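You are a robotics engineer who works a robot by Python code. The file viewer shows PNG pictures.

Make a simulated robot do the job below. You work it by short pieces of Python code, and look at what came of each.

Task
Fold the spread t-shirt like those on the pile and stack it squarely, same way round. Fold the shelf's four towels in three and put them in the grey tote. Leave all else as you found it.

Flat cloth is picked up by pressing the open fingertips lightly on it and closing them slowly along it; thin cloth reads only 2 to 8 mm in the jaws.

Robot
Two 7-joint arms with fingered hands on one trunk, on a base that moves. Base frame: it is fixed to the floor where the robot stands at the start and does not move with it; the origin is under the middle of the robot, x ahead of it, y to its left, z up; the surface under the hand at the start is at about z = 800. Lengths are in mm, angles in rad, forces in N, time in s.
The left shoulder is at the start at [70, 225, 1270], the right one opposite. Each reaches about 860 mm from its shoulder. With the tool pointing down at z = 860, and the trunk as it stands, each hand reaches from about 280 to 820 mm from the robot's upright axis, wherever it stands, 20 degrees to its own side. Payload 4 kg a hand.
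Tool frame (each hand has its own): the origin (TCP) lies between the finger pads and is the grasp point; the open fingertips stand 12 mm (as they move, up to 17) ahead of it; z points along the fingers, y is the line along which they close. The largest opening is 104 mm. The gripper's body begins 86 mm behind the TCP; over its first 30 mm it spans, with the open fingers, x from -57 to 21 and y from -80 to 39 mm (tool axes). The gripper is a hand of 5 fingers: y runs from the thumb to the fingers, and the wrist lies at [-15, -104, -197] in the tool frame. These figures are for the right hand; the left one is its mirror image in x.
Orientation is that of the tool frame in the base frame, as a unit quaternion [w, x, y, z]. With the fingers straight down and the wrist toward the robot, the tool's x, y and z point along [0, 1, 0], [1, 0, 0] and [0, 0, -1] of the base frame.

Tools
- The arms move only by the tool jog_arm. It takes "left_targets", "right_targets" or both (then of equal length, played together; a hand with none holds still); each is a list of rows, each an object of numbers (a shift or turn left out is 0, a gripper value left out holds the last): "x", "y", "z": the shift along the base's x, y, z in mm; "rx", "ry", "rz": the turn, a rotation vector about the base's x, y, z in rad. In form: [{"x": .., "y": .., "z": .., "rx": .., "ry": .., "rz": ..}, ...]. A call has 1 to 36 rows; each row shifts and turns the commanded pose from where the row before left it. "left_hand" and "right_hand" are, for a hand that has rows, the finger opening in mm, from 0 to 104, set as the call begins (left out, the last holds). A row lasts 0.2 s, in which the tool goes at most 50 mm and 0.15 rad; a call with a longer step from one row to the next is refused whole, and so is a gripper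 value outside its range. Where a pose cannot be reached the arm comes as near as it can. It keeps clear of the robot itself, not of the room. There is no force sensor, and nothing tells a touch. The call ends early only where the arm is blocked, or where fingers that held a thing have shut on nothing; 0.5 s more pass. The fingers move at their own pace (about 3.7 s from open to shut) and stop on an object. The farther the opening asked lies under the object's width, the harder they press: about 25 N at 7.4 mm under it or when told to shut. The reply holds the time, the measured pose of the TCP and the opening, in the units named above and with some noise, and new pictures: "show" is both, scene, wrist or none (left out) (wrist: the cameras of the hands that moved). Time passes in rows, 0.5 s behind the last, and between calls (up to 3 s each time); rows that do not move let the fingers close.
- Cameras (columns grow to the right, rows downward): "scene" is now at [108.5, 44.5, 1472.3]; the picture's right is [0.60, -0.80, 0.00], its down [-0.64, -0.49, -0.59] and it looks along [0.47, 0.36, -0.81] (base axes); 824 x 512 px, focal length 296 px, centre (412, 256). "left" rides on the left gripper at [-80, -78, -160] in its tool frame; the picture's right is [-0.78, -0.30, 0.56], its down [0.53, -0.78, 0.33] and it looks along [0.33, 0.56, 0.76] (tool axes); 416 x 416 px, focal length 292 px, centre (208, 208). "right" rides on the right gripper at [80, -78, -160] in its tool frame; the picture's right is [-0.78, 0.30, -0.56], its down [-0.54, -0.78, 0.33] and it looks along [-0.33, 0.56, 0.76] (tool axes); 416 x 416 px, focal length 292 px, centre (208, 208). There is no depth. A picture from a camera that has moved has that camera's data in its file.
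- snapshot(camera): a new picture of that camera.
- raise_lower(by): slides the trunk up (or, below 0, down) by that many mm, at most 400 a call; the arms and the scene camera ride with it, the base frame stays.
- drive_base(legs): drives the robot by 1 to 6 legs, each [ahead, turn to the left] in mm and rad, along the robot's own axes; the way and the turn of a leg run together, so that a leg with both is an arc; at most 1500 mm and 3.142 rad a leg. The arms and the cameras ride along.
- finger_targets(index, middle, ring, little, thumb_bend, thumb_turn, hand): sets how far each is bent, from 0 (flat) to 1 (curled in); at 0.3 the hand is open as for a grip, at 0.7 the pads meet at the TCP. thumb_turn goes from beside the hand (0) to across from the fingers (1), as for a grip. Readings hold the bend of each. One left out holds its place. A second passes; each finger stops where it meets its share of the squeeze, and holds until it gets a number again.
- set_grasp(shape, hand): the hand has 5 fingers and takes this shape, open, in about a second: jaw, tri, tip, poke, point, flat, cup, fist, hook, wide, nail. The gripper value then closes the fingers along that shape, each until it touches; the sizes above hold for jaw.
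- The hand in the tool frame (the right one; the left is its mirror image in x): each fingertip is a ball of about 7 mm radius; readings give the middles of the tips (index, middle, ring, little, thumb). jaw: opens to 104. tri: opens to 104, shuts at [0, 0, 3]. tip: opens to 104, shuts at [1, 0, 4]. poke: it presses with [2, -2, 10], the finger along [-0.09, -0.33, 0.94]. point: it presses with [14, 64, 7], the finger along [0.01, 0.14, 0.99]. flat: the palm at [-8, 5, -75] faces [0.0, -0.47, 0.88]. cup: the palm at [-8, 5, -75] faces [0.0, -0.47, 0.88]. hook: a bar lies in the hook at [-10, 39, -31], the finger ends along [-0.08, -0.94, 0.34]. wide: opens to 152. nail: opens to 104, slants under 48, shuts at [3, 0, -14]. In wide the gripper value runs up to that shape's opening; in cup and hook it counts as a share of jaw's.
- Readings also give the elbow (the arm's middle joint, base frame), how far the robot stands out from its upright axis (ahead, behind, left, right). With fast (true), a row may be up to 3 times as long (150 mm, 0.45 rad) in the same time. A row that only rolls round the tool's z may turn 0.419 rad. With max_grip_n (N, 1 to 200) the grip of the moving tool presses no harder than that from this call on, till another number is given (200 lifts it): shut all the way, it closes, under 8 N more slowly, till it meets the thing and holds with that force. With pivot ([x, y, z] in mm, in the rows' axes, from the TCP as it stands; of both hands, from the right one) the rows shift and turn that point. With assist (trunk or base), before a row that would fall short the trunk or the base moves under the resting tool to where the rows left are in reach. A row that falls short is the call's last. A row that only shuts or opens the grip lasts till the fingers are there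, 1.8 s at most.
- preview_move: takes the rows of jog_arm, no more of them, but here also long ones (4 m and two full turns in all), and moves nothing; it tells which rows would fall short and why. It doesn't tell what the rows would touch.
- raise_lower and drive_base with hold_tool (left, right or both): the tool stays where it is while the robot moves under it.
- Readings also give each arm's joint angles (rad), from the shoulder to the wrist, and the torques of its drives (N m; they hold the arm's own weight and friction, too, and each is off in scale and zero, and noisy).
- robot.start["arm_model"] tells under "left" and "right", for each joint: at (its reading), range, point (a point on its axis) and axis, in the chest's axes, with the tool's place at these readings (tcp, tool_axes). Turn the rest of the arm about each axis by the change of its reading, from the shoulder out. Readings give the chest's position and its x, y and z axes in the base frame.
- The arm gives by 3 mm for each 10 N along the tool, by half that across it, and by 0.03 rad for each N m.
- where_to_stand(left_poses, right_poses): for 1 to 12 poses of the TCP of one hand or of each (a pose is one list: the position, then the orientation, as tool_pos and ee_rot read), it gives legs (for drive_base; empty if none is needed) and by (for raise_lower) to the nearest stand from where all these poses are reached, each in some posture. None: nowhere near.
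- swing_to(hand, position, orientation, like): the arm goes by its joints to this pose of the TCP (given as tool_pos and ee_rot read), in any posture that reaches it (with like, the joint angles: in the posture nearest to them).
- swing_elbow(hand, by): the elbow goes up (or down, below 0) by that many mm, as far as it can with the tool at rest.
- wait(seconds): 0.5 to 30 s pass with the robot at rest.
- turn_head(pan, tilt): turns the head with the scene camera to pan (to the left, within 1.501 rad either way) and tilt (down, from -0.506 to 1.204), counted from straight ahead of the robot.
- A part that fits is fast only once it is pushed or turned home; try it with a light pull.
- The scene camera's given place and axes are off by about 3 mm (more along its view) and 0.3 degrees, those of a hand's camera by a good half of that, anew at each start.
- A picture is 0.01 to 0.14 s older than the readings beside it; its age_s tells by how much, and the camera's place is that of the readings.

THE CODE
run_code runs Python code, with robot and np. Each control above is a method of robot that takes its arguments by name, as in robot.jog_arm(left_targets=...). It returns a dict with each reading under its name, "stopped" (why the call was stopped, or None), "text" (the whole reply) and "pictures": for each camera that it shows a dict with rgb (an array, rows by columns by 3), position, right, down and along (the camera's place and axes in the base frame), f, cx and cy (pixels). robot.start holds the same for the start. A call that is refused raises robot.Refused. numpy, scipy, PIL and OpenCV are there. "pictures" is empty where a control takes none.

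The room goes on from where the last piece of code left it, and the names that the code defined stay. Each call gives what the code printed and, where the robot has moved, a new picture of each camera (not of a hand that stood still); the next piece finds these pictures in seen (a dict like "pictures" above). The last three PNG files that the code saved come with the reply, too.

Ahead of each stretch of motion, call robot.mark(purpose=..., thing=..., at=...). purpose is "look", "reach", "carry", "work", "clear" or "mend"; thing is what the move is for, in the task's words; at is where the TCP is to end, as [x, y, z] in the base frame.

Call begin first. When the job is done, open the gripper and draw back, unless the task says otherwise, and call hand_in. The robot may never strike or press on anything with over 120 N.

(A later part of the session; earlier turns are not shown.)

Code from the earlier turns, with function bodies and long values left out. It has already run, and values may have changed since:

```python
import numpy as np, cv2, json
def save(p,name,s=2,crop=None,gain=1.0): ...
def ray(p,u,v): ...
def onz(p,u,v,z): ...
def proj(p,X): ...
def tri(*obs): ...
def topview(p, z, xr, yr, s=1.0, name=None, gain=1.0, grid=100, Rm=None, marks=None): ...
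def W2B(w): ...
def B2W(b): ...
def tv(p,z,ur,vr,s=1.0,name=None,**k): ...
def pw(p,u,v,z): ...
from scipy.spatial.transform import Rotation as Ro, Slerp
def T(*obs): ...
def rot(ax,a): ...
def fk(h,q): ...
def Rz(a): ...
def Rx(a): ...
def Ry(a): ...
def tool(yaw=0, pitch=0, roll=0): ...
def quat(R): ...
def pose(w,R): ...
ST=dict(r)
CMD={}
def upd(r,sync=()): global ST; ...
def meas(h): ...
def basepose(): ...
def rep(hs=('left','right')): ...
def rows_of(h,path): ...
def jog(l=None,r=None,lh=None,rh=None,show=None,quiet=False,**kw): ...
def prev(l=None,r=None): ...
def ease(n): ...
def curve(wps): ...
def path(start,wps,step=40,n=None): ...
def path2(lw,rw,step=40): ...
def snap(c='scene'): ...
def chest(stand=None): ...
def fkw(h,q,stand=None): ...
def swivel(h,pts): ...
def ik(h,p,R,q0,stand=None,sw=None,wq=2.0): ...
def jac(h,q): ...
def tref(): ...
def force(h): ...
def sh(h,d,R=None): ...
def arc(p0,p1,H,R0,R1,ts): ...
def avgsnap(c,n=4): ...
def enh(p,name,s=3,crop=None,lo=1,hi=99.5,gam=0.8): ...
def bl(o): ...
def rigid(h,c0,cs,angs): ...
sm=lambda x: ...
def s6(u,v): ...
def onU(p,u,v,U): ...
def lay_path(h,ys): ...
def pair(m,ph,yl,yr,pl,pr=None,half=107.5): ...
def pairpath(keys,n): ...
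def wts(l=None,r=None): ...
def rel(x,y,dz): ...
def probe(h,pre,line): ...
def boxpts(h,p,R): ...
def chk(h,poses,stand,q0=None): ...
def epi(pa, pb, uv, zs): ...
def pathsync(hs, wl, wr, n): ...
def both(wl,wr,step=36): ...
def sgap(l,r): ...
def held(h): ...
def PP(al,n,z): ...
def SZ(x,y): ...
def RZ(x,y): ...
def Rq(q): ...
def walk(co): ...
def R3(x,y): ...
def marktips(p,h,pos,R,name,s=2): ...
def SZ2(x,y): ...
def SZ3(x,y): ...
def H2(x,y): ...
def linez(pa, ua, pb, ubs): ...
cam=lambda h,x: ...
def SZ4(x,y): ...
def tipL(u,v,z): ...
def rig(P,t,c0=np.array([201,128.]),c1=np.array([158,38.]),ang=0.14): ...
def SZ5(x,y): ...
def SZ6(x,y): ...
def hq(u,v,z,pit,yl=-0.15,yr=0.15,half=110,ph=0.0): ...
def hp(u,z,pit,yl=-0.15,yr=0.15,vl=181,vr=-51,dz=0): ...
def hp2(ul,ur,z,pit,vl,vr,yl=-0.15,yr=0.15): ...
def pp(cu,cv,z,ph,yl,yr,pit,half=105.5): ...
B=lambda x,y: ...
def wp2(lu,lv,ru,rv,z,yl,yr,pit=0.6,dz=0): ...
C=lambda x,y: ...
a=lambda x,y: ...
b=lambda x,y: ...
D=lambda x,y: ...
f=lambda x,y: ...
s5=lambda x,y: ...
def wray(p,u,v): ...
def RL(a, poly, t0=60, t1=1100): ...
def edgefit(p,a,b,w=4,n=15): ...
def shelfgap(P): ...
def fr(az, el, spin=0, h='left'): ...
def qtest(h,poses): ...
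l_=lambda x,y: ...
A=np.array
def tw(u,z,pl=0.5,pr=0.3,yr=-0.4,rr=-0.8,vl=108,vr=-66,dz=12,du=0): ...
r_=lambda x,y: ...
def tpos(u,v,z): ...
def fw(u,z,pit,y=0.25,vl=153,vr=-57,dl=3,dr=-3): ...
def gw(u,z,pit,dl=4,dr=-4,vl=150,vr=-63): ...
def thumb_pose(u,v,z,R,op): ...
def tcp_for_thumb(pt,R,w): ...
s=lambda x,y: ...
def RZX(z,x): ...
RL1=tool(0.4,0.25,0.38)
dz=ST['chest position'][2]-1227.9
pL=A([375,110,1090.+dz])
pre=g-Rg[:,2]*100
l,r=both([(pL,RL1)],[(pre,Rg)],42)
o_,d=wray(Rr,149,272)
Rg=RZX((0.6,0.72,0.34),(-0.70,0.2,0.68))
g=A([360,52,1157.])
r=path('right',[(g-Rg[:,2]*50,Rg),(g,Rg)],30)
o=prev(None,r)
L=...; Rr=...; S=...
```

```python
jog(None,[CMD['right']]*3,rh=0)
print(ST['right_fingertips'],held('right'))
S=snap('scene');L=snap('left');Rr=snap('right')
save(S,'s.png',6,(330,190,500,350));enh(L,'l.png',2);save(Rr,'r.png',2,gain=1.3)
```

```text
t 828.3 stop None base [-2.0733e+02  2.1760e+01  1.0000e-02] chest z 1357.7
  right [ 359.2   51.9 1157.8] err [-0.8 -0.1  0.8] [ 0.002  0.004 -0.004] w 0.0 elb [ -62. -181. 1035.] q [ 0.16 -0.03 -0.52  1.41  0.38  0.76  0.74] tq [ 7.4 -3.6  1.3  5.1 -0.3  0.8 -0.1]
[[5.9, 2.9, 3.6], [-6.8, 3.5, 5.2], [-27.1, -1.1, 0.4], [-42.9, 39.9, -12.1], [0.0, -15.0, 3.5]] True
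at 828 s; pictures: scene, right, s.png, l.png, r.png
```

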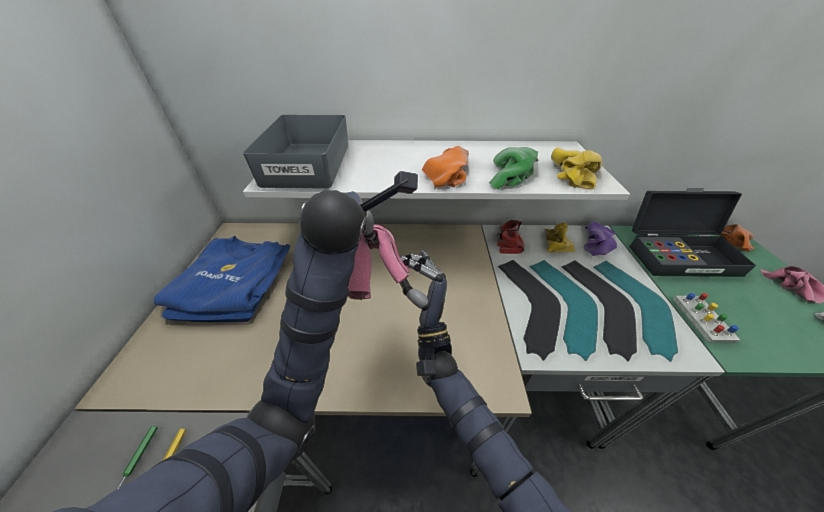

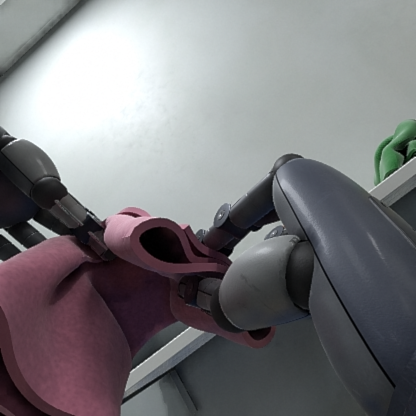

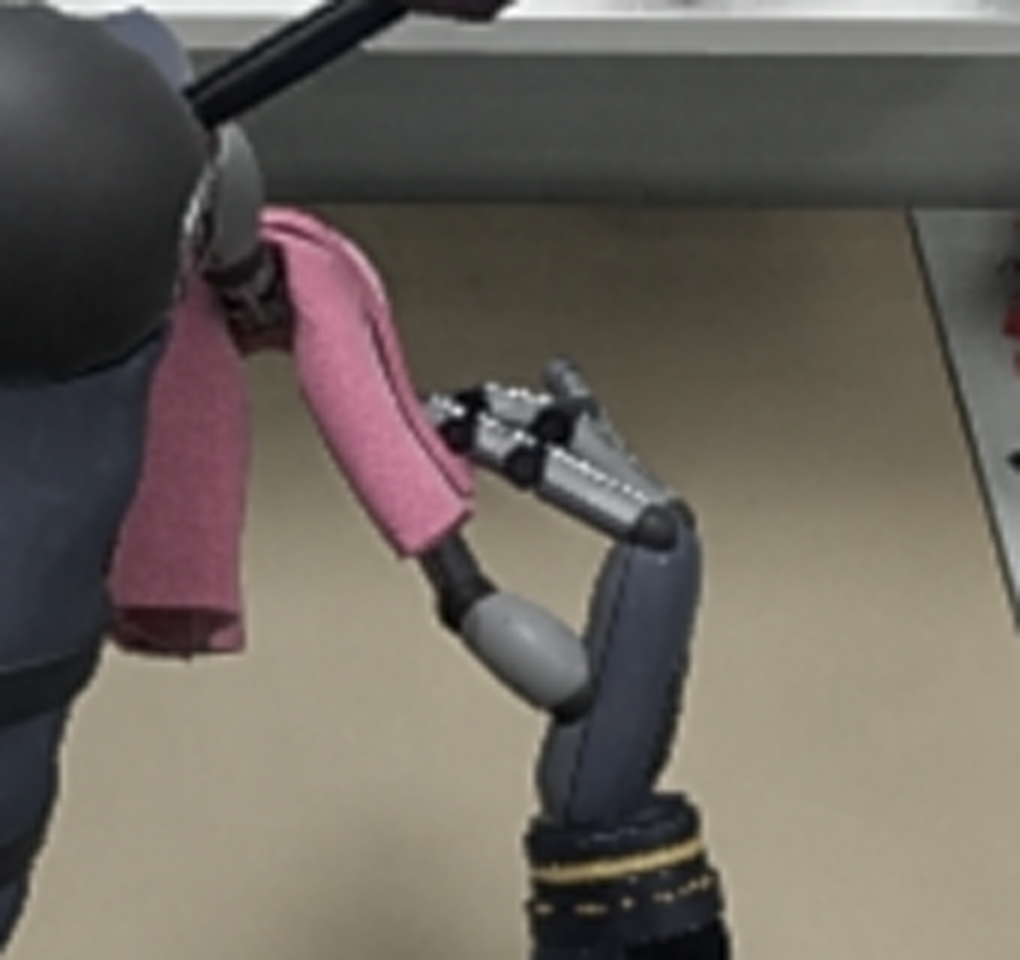

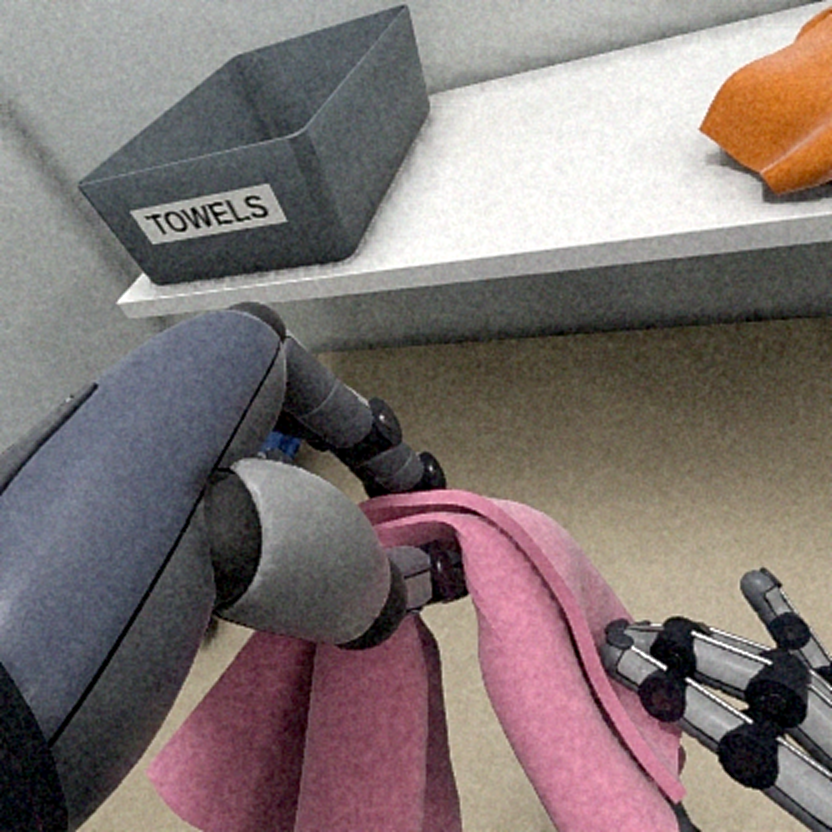

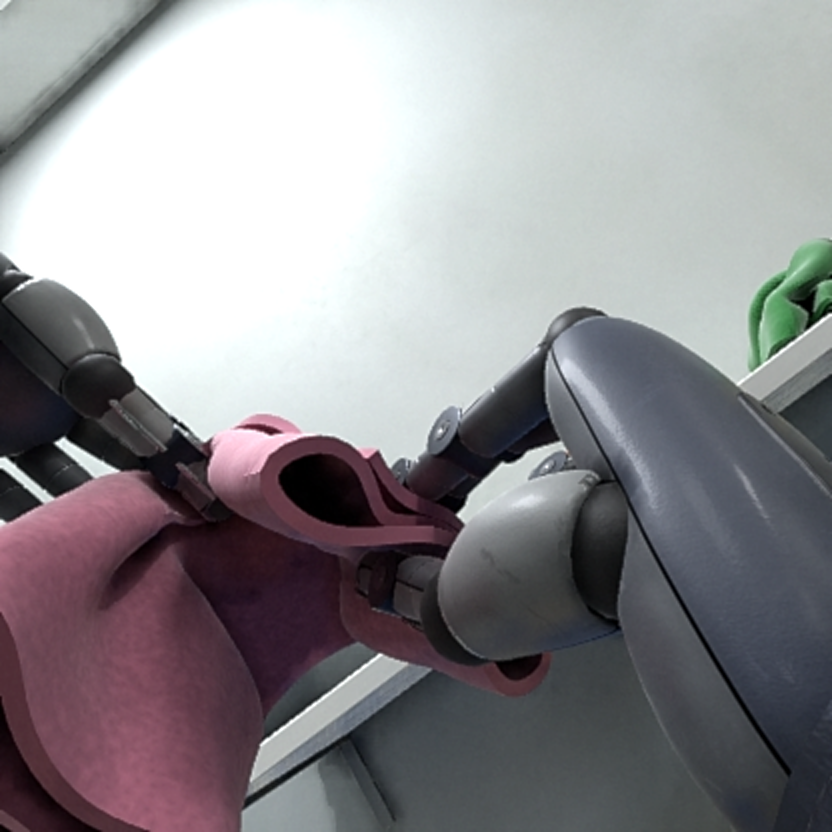

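```python
robot.mark(purpose='mend',thing='folded pink towel',at=list(W2B([390,-30,1235])))
pl,Rl=CMD['left'];pr,Rr_=CMD['right']
lw=[(pl-Rl[:,2]*45+A([0,10,0]),tool(0.35,0.35,0.35)),(A([350,270,1270.]),tool(0.0,0.6,0.15))]
rw=[(pr+A([0,-15,5]),Ro.from_matrix(Rr_).as_matrix()),(A([390,-30,1235.]),tool(0.4,0.5))]
l,r=both(lw,rw,42)
l=[CMD['left']]*3+l;r=[CMD['right']]*3+r
print(len(l),qtest('left',l),qtest('right',r))
print([round(np.linalg.norm(cam('left',a)-cam('right',b))) for a,b in zip(l,r)])
o=prev(l,r)
if 'every row' in o['text']:
    jog([CMD['left']]*1,None,lh=40,quiet=True)
    jog(l[3:],r[3:])
    robot.wait(seconds=1.5)
    S=snap('scene');L=snap('left');Rr=snap('right')
    save(S,'s.png',5,(330,170,560,370));enh(L,'l.png',2);save(Rr,'r.png',2,gain=1.3)
```

```text
17 (99.7, array([ 0.49, -0.11, -0.07,  2.34,  2.86,  1.58, -3.  ])) (0.0, array([ 0.77,  0.35, -0.56,  2.05,  0.38, -1.36,  0.44]))
[287, 287, 287, 295, 305, 291, 279, 269, 261, 255, 249, 244, 239, 234, 229, 223, 221]
left hand would fall short: row 10, 11, 12, 13, 14, 15, 16 (row 10: the arm would meet the robot's body; short by 14.0 mm and 0.035 rad; another posture of the arm reaches the last pose; with assist the robot looks for a place from which the rows are in reach)
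left fingertips at the last pose, as now bent (base frame): [[223.0, 382.0, 1270.0], [221.0, 393.0, 1268.0], [204.0, 408.0, 1266.0], [195.0, 422.0, 1275.0], [207.0, 381.0, 1258.0]]
right fingertips at the last pose, as now bent (base frame): [[370.0, 131.0, 1234.0], [379.0, 122.0, 1233.0], [389.0, 104.0, 1236.0], [422.0, 114.0, 1266.0], [363.0, 115.0, 1225.0]]
at 828 s; pictures: scene
```

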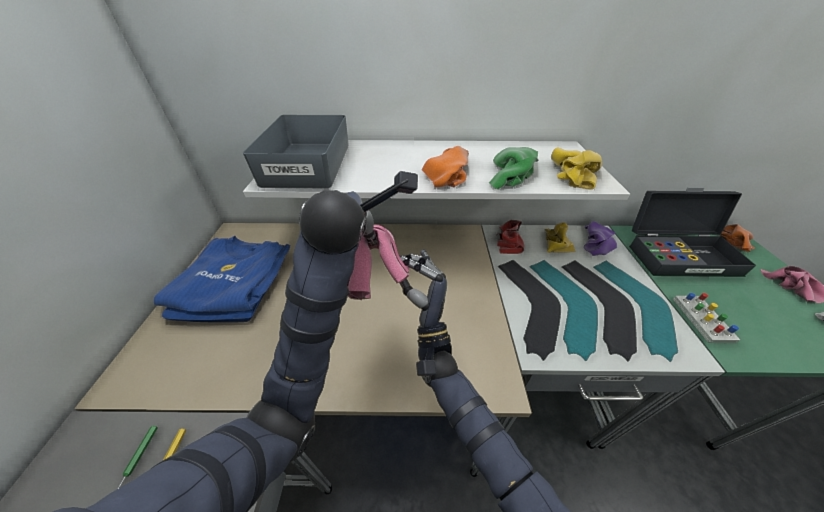

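```python
for endp,endR in [(A([360,260,1235.]),tool(0.7,0.55,0.38)),(A([380,260,1240.]),tool(0.7,0.4,0.38)),(A([380,260,1220.]),tool(0.7,0.3,0.38))]:
    lw=[(pl-Rl[:,2]*35+A([0,15,0]),tool(0.45,0.33,0.38)),(endp,endR)]
    l,r=both(lw,rw,42)
    print(len(l),qtest('left',l),qtest('right',r))
    print([round(np.linalg.norm(cam('left',a)-cam('right',b))) for a,b in zip(l,r)])
    o=prev(l,r)
    if 'every row' in o['text']: break
if 'every row' in o['text']:
    jog([CMD['left']]*1,None,lh=40,quiet=True)
    jog(l,r)
    robot.wait(seconds=1.5)
    S=snap('scene');L=snap('left');Rr=snap('right')
    save(S,'s.png',5,(330,170,560,370));enh(L,'l.png',2);save(Rr,'r.png',2,gain=1.3)
```

```text
14 (0.0, array([ 0.5 ,  0.14, -0.35,  2.21,  2.55,  1.72, -2.2 ])) (0.0, array([ 0.77,  0.35, -0.56,  2.05,  0.38, -1.36,  0.44]))
[295, 300, 286, 274, 263, 253, 243, 233, 221, 208, 193, 176, 161, 154]
every row is in reach
left fingertips at the last pose, as now bent (base frame): [[237.0, 381.0, 1236.0], [229.0, 388.0, 1232.0], [207.0, 388.0, 1225.0], [189.0, 394.0, 1230.0], [227.0, 368.0, 1224.0]]
right fingertips at the last pose, as now bent (base frame): [[370.0, 131.0, 1234.0], [379.0, 122.0, 1233.0], [389.0, 104.0, 1235.0], [422.0, 114.0, 1266.0], [363.0, 115.0, 1225.0]]
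t 832.9 stop None base [-2.0733e+02  2.1760e+01  1.0000e-02] chest z 1357.0
  left [ 360.   260.  1234.8] err [-0.  -0.  -0.2] [0.002 0.004 0.001] w 41.1 elb [  43.  305. 1086.] q [ 0.53  0.19 -0.38  2.22  2.59  1.76 -2.15] tq [11.3  0.4  1.7  3.8 -0.7 -1.   0. ]
  right [ 389.6  -30.6 1236.2] err [-0.4 -0.6  1.2] [-0.001 -0.003 -0.004] w 0.0 elb [  97. -296. 1139.] q [ 0.75  0.33 -0.54  2.05  0.36 -1.37  0.42] tq [10.9  0.1  5.2  3.  -0.4  1.3 -0.1]
at 835 s; pictures: scene, right, left, s.png, l.png, r.png
```

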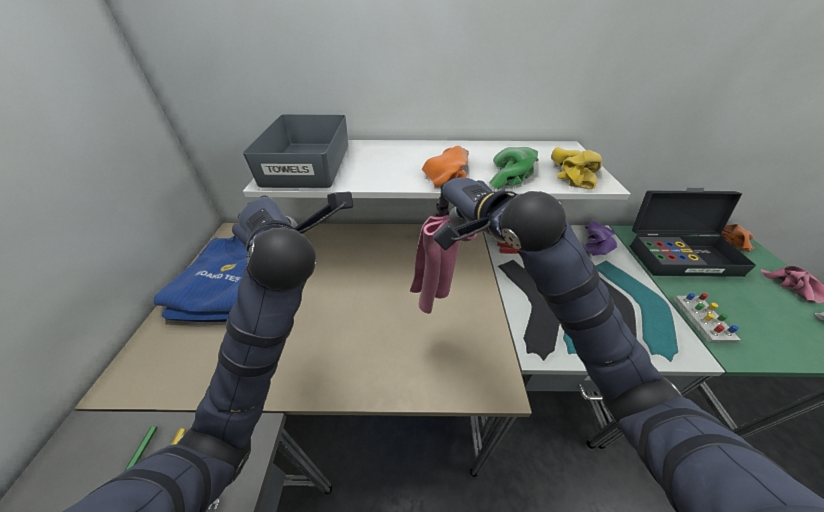

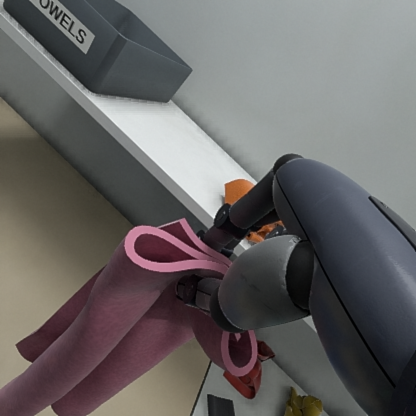

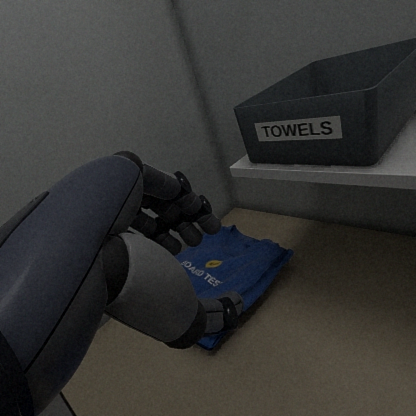

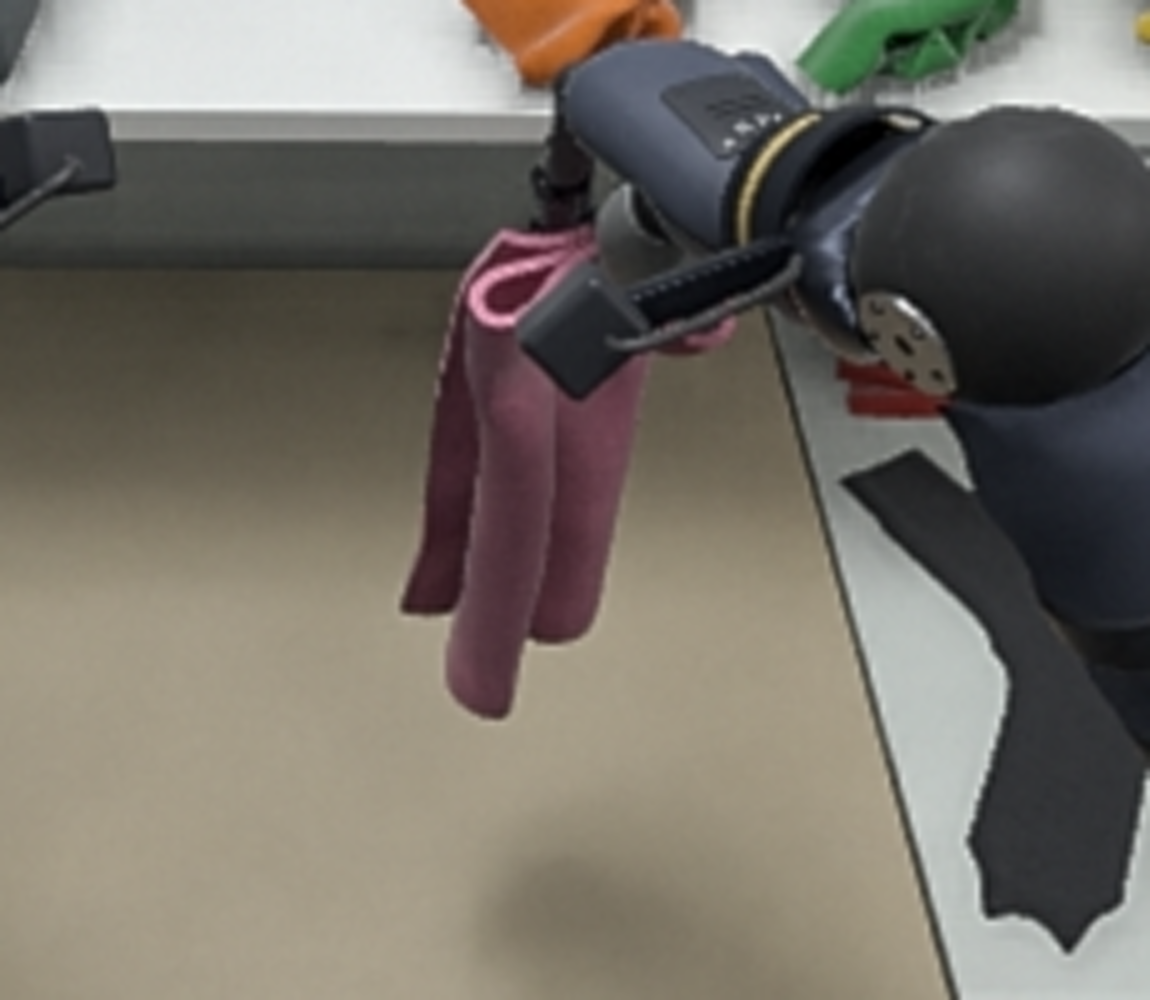

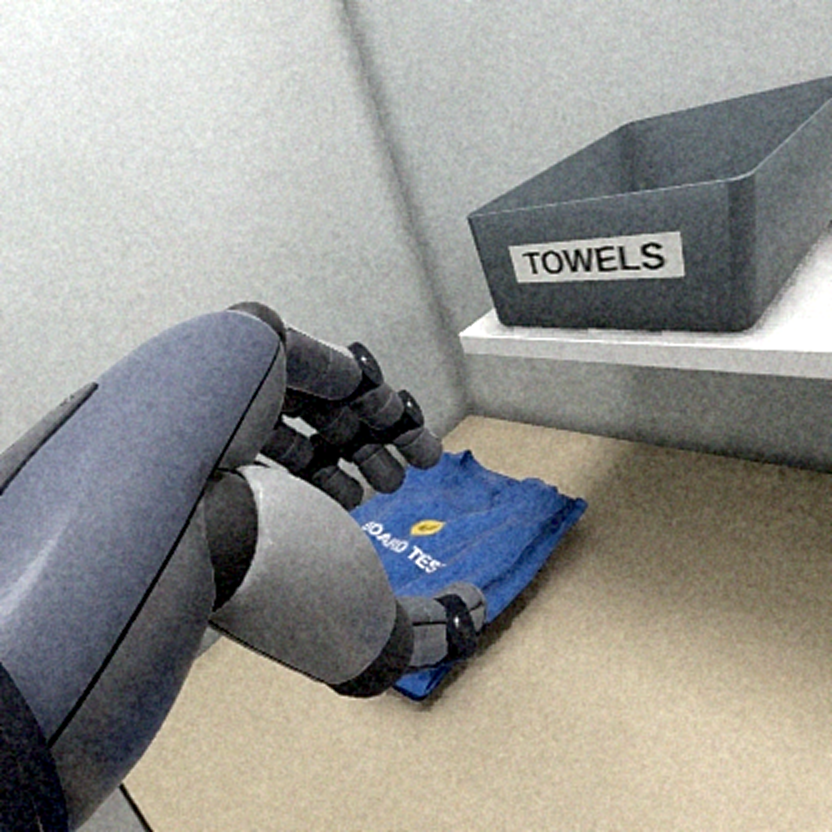

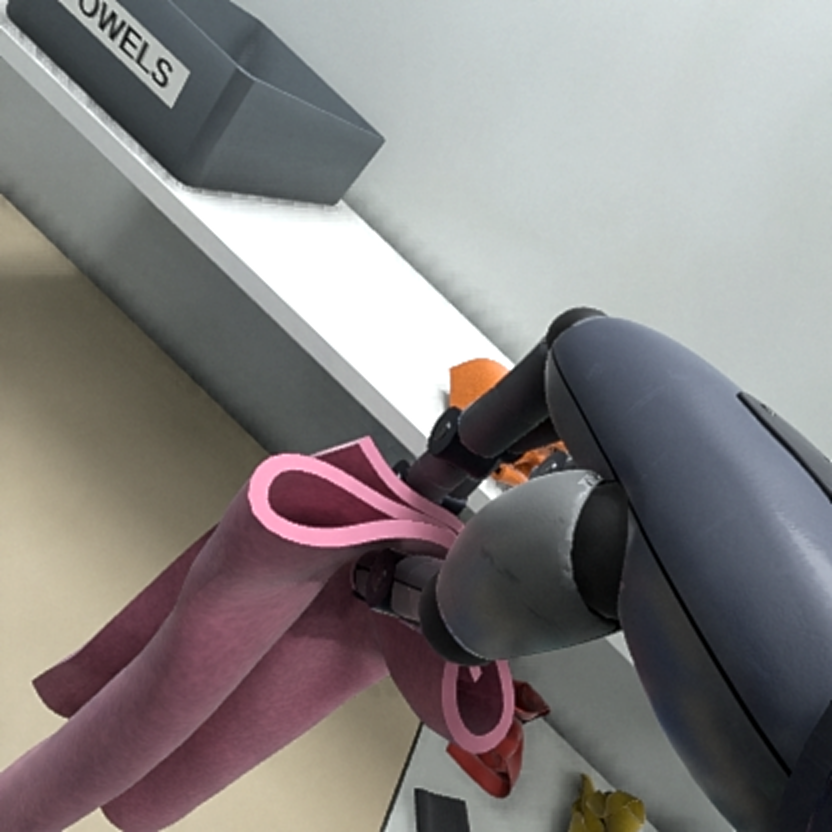

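```python
print('outer low corner',T((S,410.5,291.5),(Rr,17,341)))
print('fold2 low',T((S,442,298),(Rr,66,413)))
for z in (1000,1015,1030): print(z,pw(S,426,312,z),pw(S,410.5,291.5,z),pw(S,442,298,z))
print(held('right'),ST['right_fingertips'])
enh(S,'s.png',9,(395,205,495,325),gam=0.7)
```

```text
outer low corner (array([ 388.4,   34. , 1032.4]), [2.7, 2.7])
fold2 low (array([ 391.9,  -45.4, 1002.1]), [0.3, 0.3])
1000 [ 351.1   -5.3 1000. ] [ 413.9   32.2 1000. ] [ 393.7  -46.  1000. ]
1015 [ 340.1   -4.5 1015. ] [ 401.2   31.9 1015. ] [ 381.5  -44.2 1015. ]
1030 [ 329.    -3.8 1030. ] [ 388.5   31.7 1030. ] [ 369.4  -42.3 1030. ]
True [[6.1, 1.8, 3.5], [-7.4, 1.7, 5.3], [-27.1, -1.1, 0.4], [-42.8, 40.6, -11.8], [0.8, -16.7, 4.4]]
at 835 s; pictures: s.png
```

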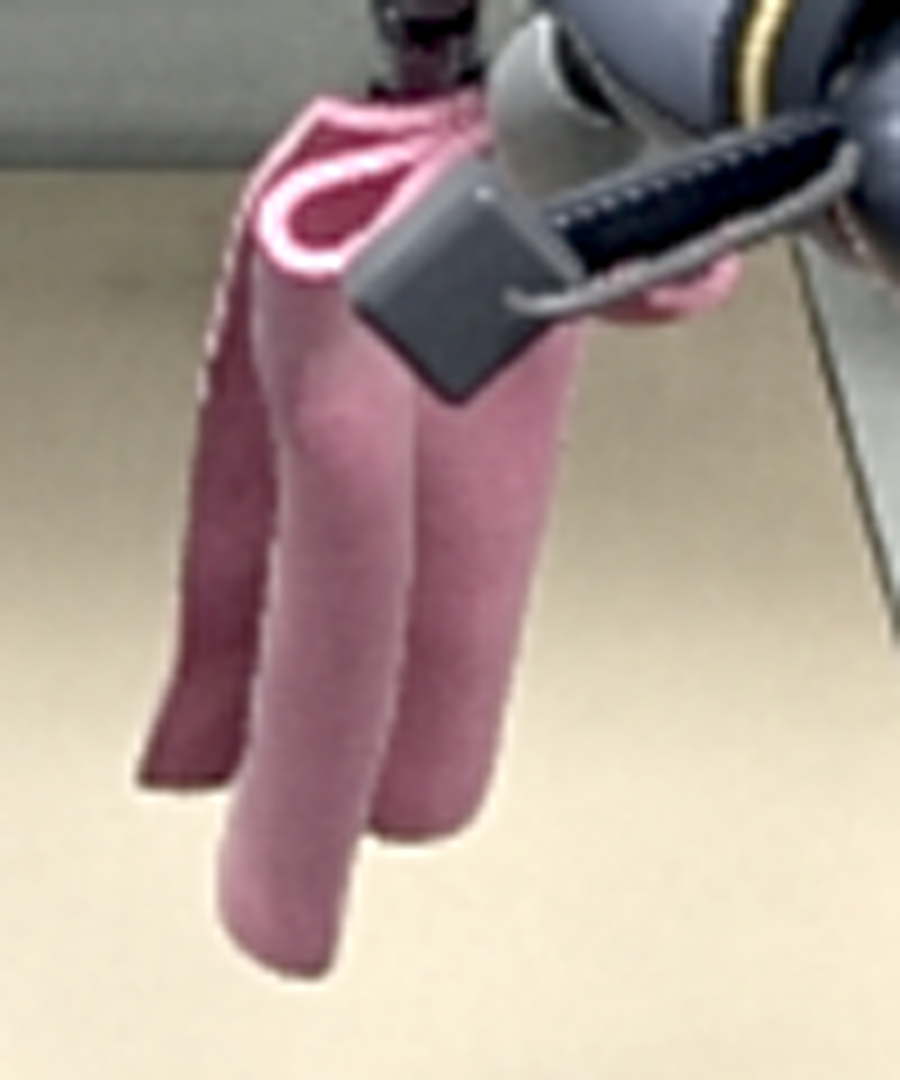

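```python
def totepath(stack=0,y=0.08,V=356,z0=1162):
    z=z0+stack
    return [(A([800,V-25,1510.]),tool(y+0.1,0.85)),(A([915,V+5,z+290.]),tool(y,0.7)),(A([925,V+7,z+225.]),tool(y,0.6)),(A([880,V+4,z+205.]),tool(y,0.52)),(A([830,V,z+172.]),tool(y,0.4)),(A([785,V-3,z+123.]),tool(y,0.25)),(A([750,V-5,z+73.]),tool(y,0.1)),(A([733,V-6,z+36.]),tool(y,0.0))]
for stand in [(88,70,0.65,1440),(88,70,0.55,1440),(88,70,0.75,1440),(92,72,0.48,1440)]:
    q=A([1.2,0.4,-0.6,1.2,0.3,-1.2,0.4]);print(stand)
    for p_,R_ in totepath():
        q,e,pts=ik('right',p_,R_,q,stand=stand)
        print('  ',p_.round(),round(e,1),q.round(2),'elb',pts[3].round(),'wr',pts[5].round(),round(np.linalg.norm(pts[5]-pts[1])))
```

```text
(88, 70, 0.65, 1440)
   [ 800.  331. 1510.] 0.0 [ 1.24  0.31 -0.66  1.58 -0.27 -1.51  0.8 ] elb [ 578.   47. 1353.] wr [ 589.  277. 1562.] 479
   [ 915.  361. 1452.] 0.0 [ 1.39  0.18 -0.66  0.91 -0.27 -1.21  0.9 ] elb [ 567.   92. 1396.] wr [ 710.  329. 1536.] 593
   [ 925.  363. 1387.] 0.0 [ 1.34  0.17 -0.64  0.82 -0.24 -1.16  0.92] elb [ 562.   94. 1381.] wr [ 729.  332. 1491.] 603
   [ 880.  360. 1367.] 0.0 [ 1.25  0.19 -0.63  1.04 -0.2  -1.35  0.89] elb [ 561.   83. 1351.] wr [ 693.  330. 1486.] 575
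   [ 830.  356. 1334.] 0.0 [ 1.16  0.19 -0.61  1.22 -0.15 -1.53  0.88] elb [ 554.   77. 1323.] wr [ 659.  327. 1475.] 548
   [ 785.  353. 1285.] 0.0 [ 1.06  0.17 -0.58  1.32 -0.1  -1.66  0.89] elb [ 542.   74. 1295.] wr [ 637.  326. 1450.] 531
   [ 750.  351. 1235.] 0.0 [ 0.98  0.15 -0.55  1.35 -0.04 -1.73  0.91] elb [ 528.   72. 1272.] wr [ 628.  326. 1421.] 526
   [ 733.  350. 1198.] 0.0 [ 0.93  0.14 -0.53  1.33 -0.   -1.73  0.92] elb [ 519.   71. 1258.] wr [ 630.  327. 1395.] 529
(88, 70, 0.55, 1440)
   [ 800.  331. 1510.] 0.0 [ 1.29  0.19 -0.72  1.47 -0.27 -1.46  0.83] elb [ 562.   40. 1364.] wr [ 589.  277. 1562.] 501
   [ 915.  361. 1452.] 0.1 [ 1.47  0.02 -0.71  0.69 -0.27 -1.11  0.95] elb [ 543.   93. 1422.] wr [ 710.  329. 1536.] 616
   [ 925.  363. 1387.] 0.0 [ 1.44 -0.01 -0.69  0.56 -0.24 -1.04  0.97] elb [ 537.  101. 1413.] wr [ 729.  332. 1491.] 626
   [ 880.  360. 1367.] 0.0 [ 1.32  0.04 -0.68  0.86 -0.2  -1.26  0.92] elb [ 541.   84. 1373.] wr [ 693.  330. 1486.] 598
   [ 830.  356. 1334.] 0.0 [ 1.22  0.05 -0.66  1.07 -0.15 -1.46  0.9 ] elb [ 537.   75. 1341.] wr [ 659.  327. 1475.] 571
   [ 785.  353. 1285.] 0.0 [ 1.12  0.04 -0.64  1.18 -0.1  -1.59  0.9 ] elb [ 526.   71. 1311.] wr [ 637.  326. 1450.] 555
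   [ 750.  351. 1235.] 0.0 [ 1.04  0.03 -0.61  1.21 -0.04 -1.66  0.91] elb [ 514.   70. 1287.] wr [ 628.  326. 1421.] 549
   [ 733.  350. 1198.] 0.0 [ 0.99  0.02 -0.59  1.19 -0.   -1.67  0.92] elb [ 506.   69. 1274.] wr [ 630.  327. 1395.] 552
(88, 70, 0.75, 1440)
   [ 800.  331. 1510.] 0.0 [ 1.2   0.43 -0.59  1.68 -0.26 -1.57  0.77] elb [ 592.   56. 1344.] wr [ 589.  277. 1562.] 456
   [ 915.  361. 1452.] 0.0 [ 1.31  0.33 -0.59  1.08 -0.26 -1.29  0.86] elb [ 585.   94. 1376.] wr [ 710.  329. 1536.] 570
   [ 925.  363. 1387.] 0.0 [ 1.26  0.32 -0.58  1.   -0.23 -1.25  0.88] elb [ 580.   94. 1358.] wr [ 729.  332. 1491.] 581
   [ 880.  360. 1367.] 0.0 [ 1.18  0.33 -0.56  1.19 -0.19 -1.42  0.87] elb [ 576.   86. 1334.] wr [ 693.  330. 1486.] 552
   [ 830.  356. 1334.] 0.0 [ 1.09  0.32 -0.54  1.35 -0.15 -1.6   0.87] elb [ 568.   81. 1309.] wr [ 659.  327. 1475.] 525
   [ 785.  353. 1285.] 0.0 [ 1.    0.3  -0.51  1.44 -0.09 -1.72  0.89] elb [ 555.   78. 1282.] wr [ 637.  326. 1450.] 508
   [ 750.  351. 1235.] 0.0 [ 0.92  0.27 -0.48  1.47 -0.03 -1.78  0.91] elb [ 541.   76. 1259.] wr [ 628.  326. 1421.] 502
   [ 733.  350. 1198.] 0.0 [ 0.86  0.25 -0.46  1.45  0.01 -1.79  0.92] elb [ 531.   74. 1245.] wr [ 630.  327. 1395.] 506
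(92, 72, 0.48, 1440)
   [ 800.  331. 1510.] 0.0 [ 1.31  0.1  -0.75  1.41 -0.27 -1.43  0.85] elb [ 554.   35. 1370.] wr [ 589.  277. 1562.] 513
   [ 915.  361. 1452.] 0.1 [ 1.53 -0.1  -0.73  0.54 -0.26 -1.04  0.99] elb [ 527.   97. 1441.] wr [ 710.  329. 1536.] 628
   [ 925.  363. 1387.] 0.1 [ 1.53 -0.16 -0.72  0.31 -0.24 -0.92  1.02] elb [ 516.  112. 1443.] wr [ 729.  332. 1491.] 639
   [ 880.  360. 1367.] 0.0 [ 1.36 -0.06 -0.7   0.75 -0.19 -1.21  0.94] elb [ 530.   85. 1387.] wr [ 693.  330. 1486.] 610
   [ 830.  356. 1334.] 0.0 [ 1.25 -0.04 -0.69  0.98 -0.15 -1.41  0.91] elb [ 528.   74. 1351.] wr [ 659.  327. 1475.] 584
   [ 785.  353. 1285.] 0.0 [ 1.15 -0.04 -0.67  1.1  -0.1  -1.55  0.91] elb [ 518.   70. 1320.] wr [ 637.  326. 1450.] 567
   [ 750.  351. 1235.] 0.0 [ 1.07 -0.06 -0.65  1.13 -0.04 -1.62  0.92] elb [ 507.   68. 1297.] wr [ 628.  326. 1421.] 561
   [ 733.  350. 1198.] 0.0 [ 1.03 -0.07 -0.63  1.11 -0.01 -1.63  0.92] elb [ 499.   68. 1283.] wr [ 630.  327. 1395.] 565
at 835 s; pictures: none, as the robot has not moved
```

```python
def legs_to(u,v,th):
    b=basepose();d=Rz(-b[2])[:2,:2]@(A([u,v])-b[:2]);t=th-b[2]
    s=d[1]*t/(1-np.cos(t));a=d[0]-s*np.sin(t)/t
    return [[float(round(a,1)),0.0],[float(round(s,1)),float(round(t,3))]]
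print(legs_to(88,70,0.58))
robot.mark(purpose='carry',thing='folded pink towel',at=list(W2B([733,350,1198])))
o=robot.raise_lower(by=83);upd(o,('left','right'));rep()
r=path('right',[(A([404,-82,1512.]),tool(-0.3,0.85))],36)
o=prev(None,r)
if 'every row' in o['text']:
    jog(None,r)
    S=snap('scene');save(S,'s.png',2)
```

```text
[[141.2, 0.0], [163.3, 0.57]]
t 837.3 stop None base [-2.0733e+02  2.1760e+01  1.0000e-02] chest z 1440.3
  left [ 359.1  260.  1317.6] err [0. 0. 0.] [0. 0. 0.] w 41.1 elb [  42.  306. 1169.] q [ 0.53  0.19 -0.39  2.22  2.59  1.76 -2.15] tq [11.5  0.1  2.1  4.1 -0.6 -0.9 -0.1]
  right [ 389.3  -30.4 1318.4] err [0. 0. 0.] [0. 0. 0.] w 0.0 elb [  96. -297. 1221.] q [ 0.75  0.33 -0.54  2.06  0.36 -1.37  0.42] tq [11.1 -0.1  5.   3.1 -0.4  1.1 -0. ]
every row is in reach
right fingertips at the last pose, as now bent (base frame): [[408.0, 88.0, 1512.0], [410.0, 75.0, 1511.0], [406.0, 54.0, 1512.0], [426.0, 40.0, 1551.0], [396.0, 82.0, 1498.0]]
t 839.7 stop None base [-2.0733e+02  2.1760e+01  1.0000e-02] chest z 1439.5
  right [ 403.2  -82.3 1512.6] err [-0.8 -0.3  0.6] [-0.001  0.006 -0.001] w 0.0 elb [ 179. -240. 1336.] q [ 1.2   0.17 -0.72  1.97 -0.3  -1.85  0.71] tq [12.1 -0.4  5.3  1.6 -0.6  1.2 -0.1]
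at 840 s; pictures: scene, right, left, s.png
```

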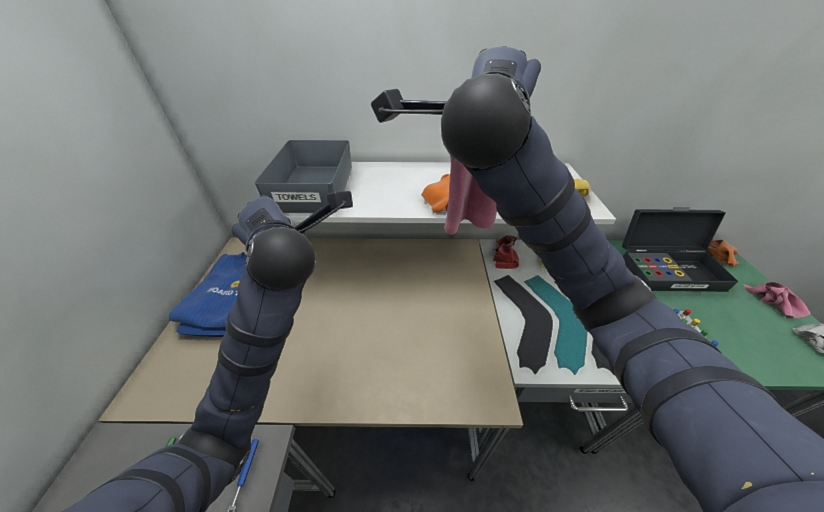

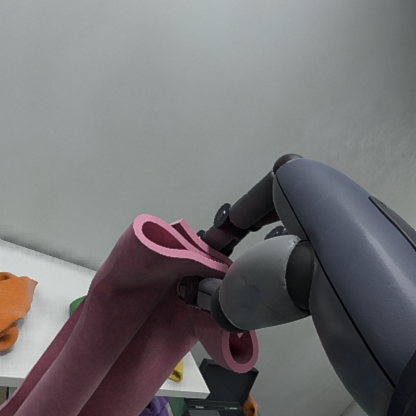

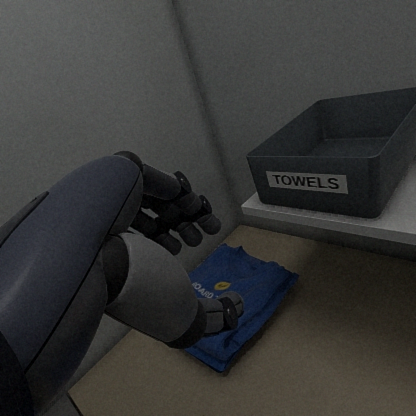

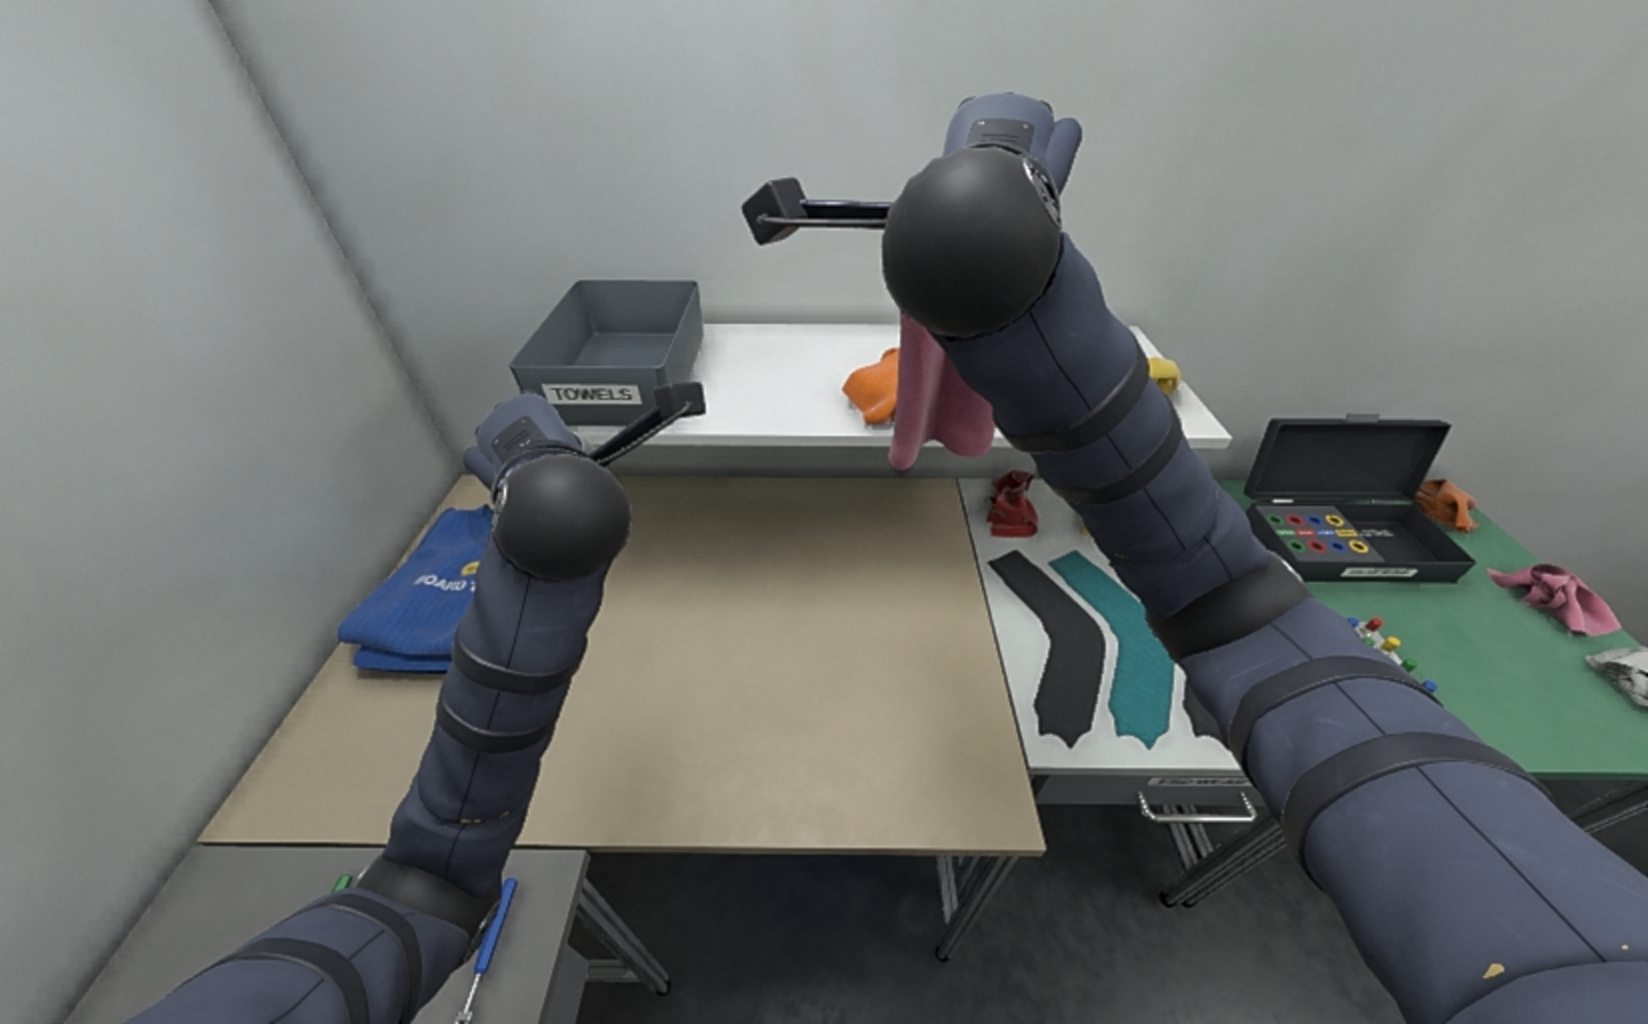

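```python
print(ST['clock'],held('right'),pw(S,452,233,1290),pw(S,452,233,1275))
robot.mark(purpose='carry',thing='folded pink towel',at=list(W2B([733,350,1198])))
o=robot.drive_base(legs=legs_to(88,70,0.58));upd(o,('left','right'));rep()
print(o['text'][:200])
S=snap('scene');save(S,'s.png',2);L=snap('left');enh(L,'l.png',2);Rr=snap('right');save(Rr,'r.png',2)
```

```text
839.7 True [ 390.1  -51.3 1290. ] [ 409.   -54.4 1275. ]
t 843.8 stop None base [92.28 71.9   0.56] chest z 1439.5
  left [ 450.7  570.5 1317.9] err [0. 0. 0.] [0. 0. 0.] w 41.1 elb [ 157.  440. 1168.] q [ 0.53  0.19 -0.39  2.22  2.59  1.76 -2.15] tq [11.1  0.9  1.7  4.1 -0.5 -1.  -0. ]
  right [ 668.5  304.  1512.2] err [0. 0. 0.] [0. 0. 0.] w 0.0 elb [ 561.   49. 1336.] q [ 1.2   0.17 -0.72  1.97 -0.3  -1.85  0.71] tq [12.3 -0.7  5.   1.1 -0.7  1.  -0. ]
clock: 843.8
left_tool_pos: [193.6, 700.8, 1317.9]
left_ee_rot: [0.17, -0.091, 0.942, 0.274]
left_grip_width: 41.1
left_shape: jaw
left_bend: [0.54, 0.55, 0.55, 0.54, 0.53, 1.0]
left_fingertips: [[-6.
at 846 s; pictures: scene, right, left, s.png, l.png, r.png
```

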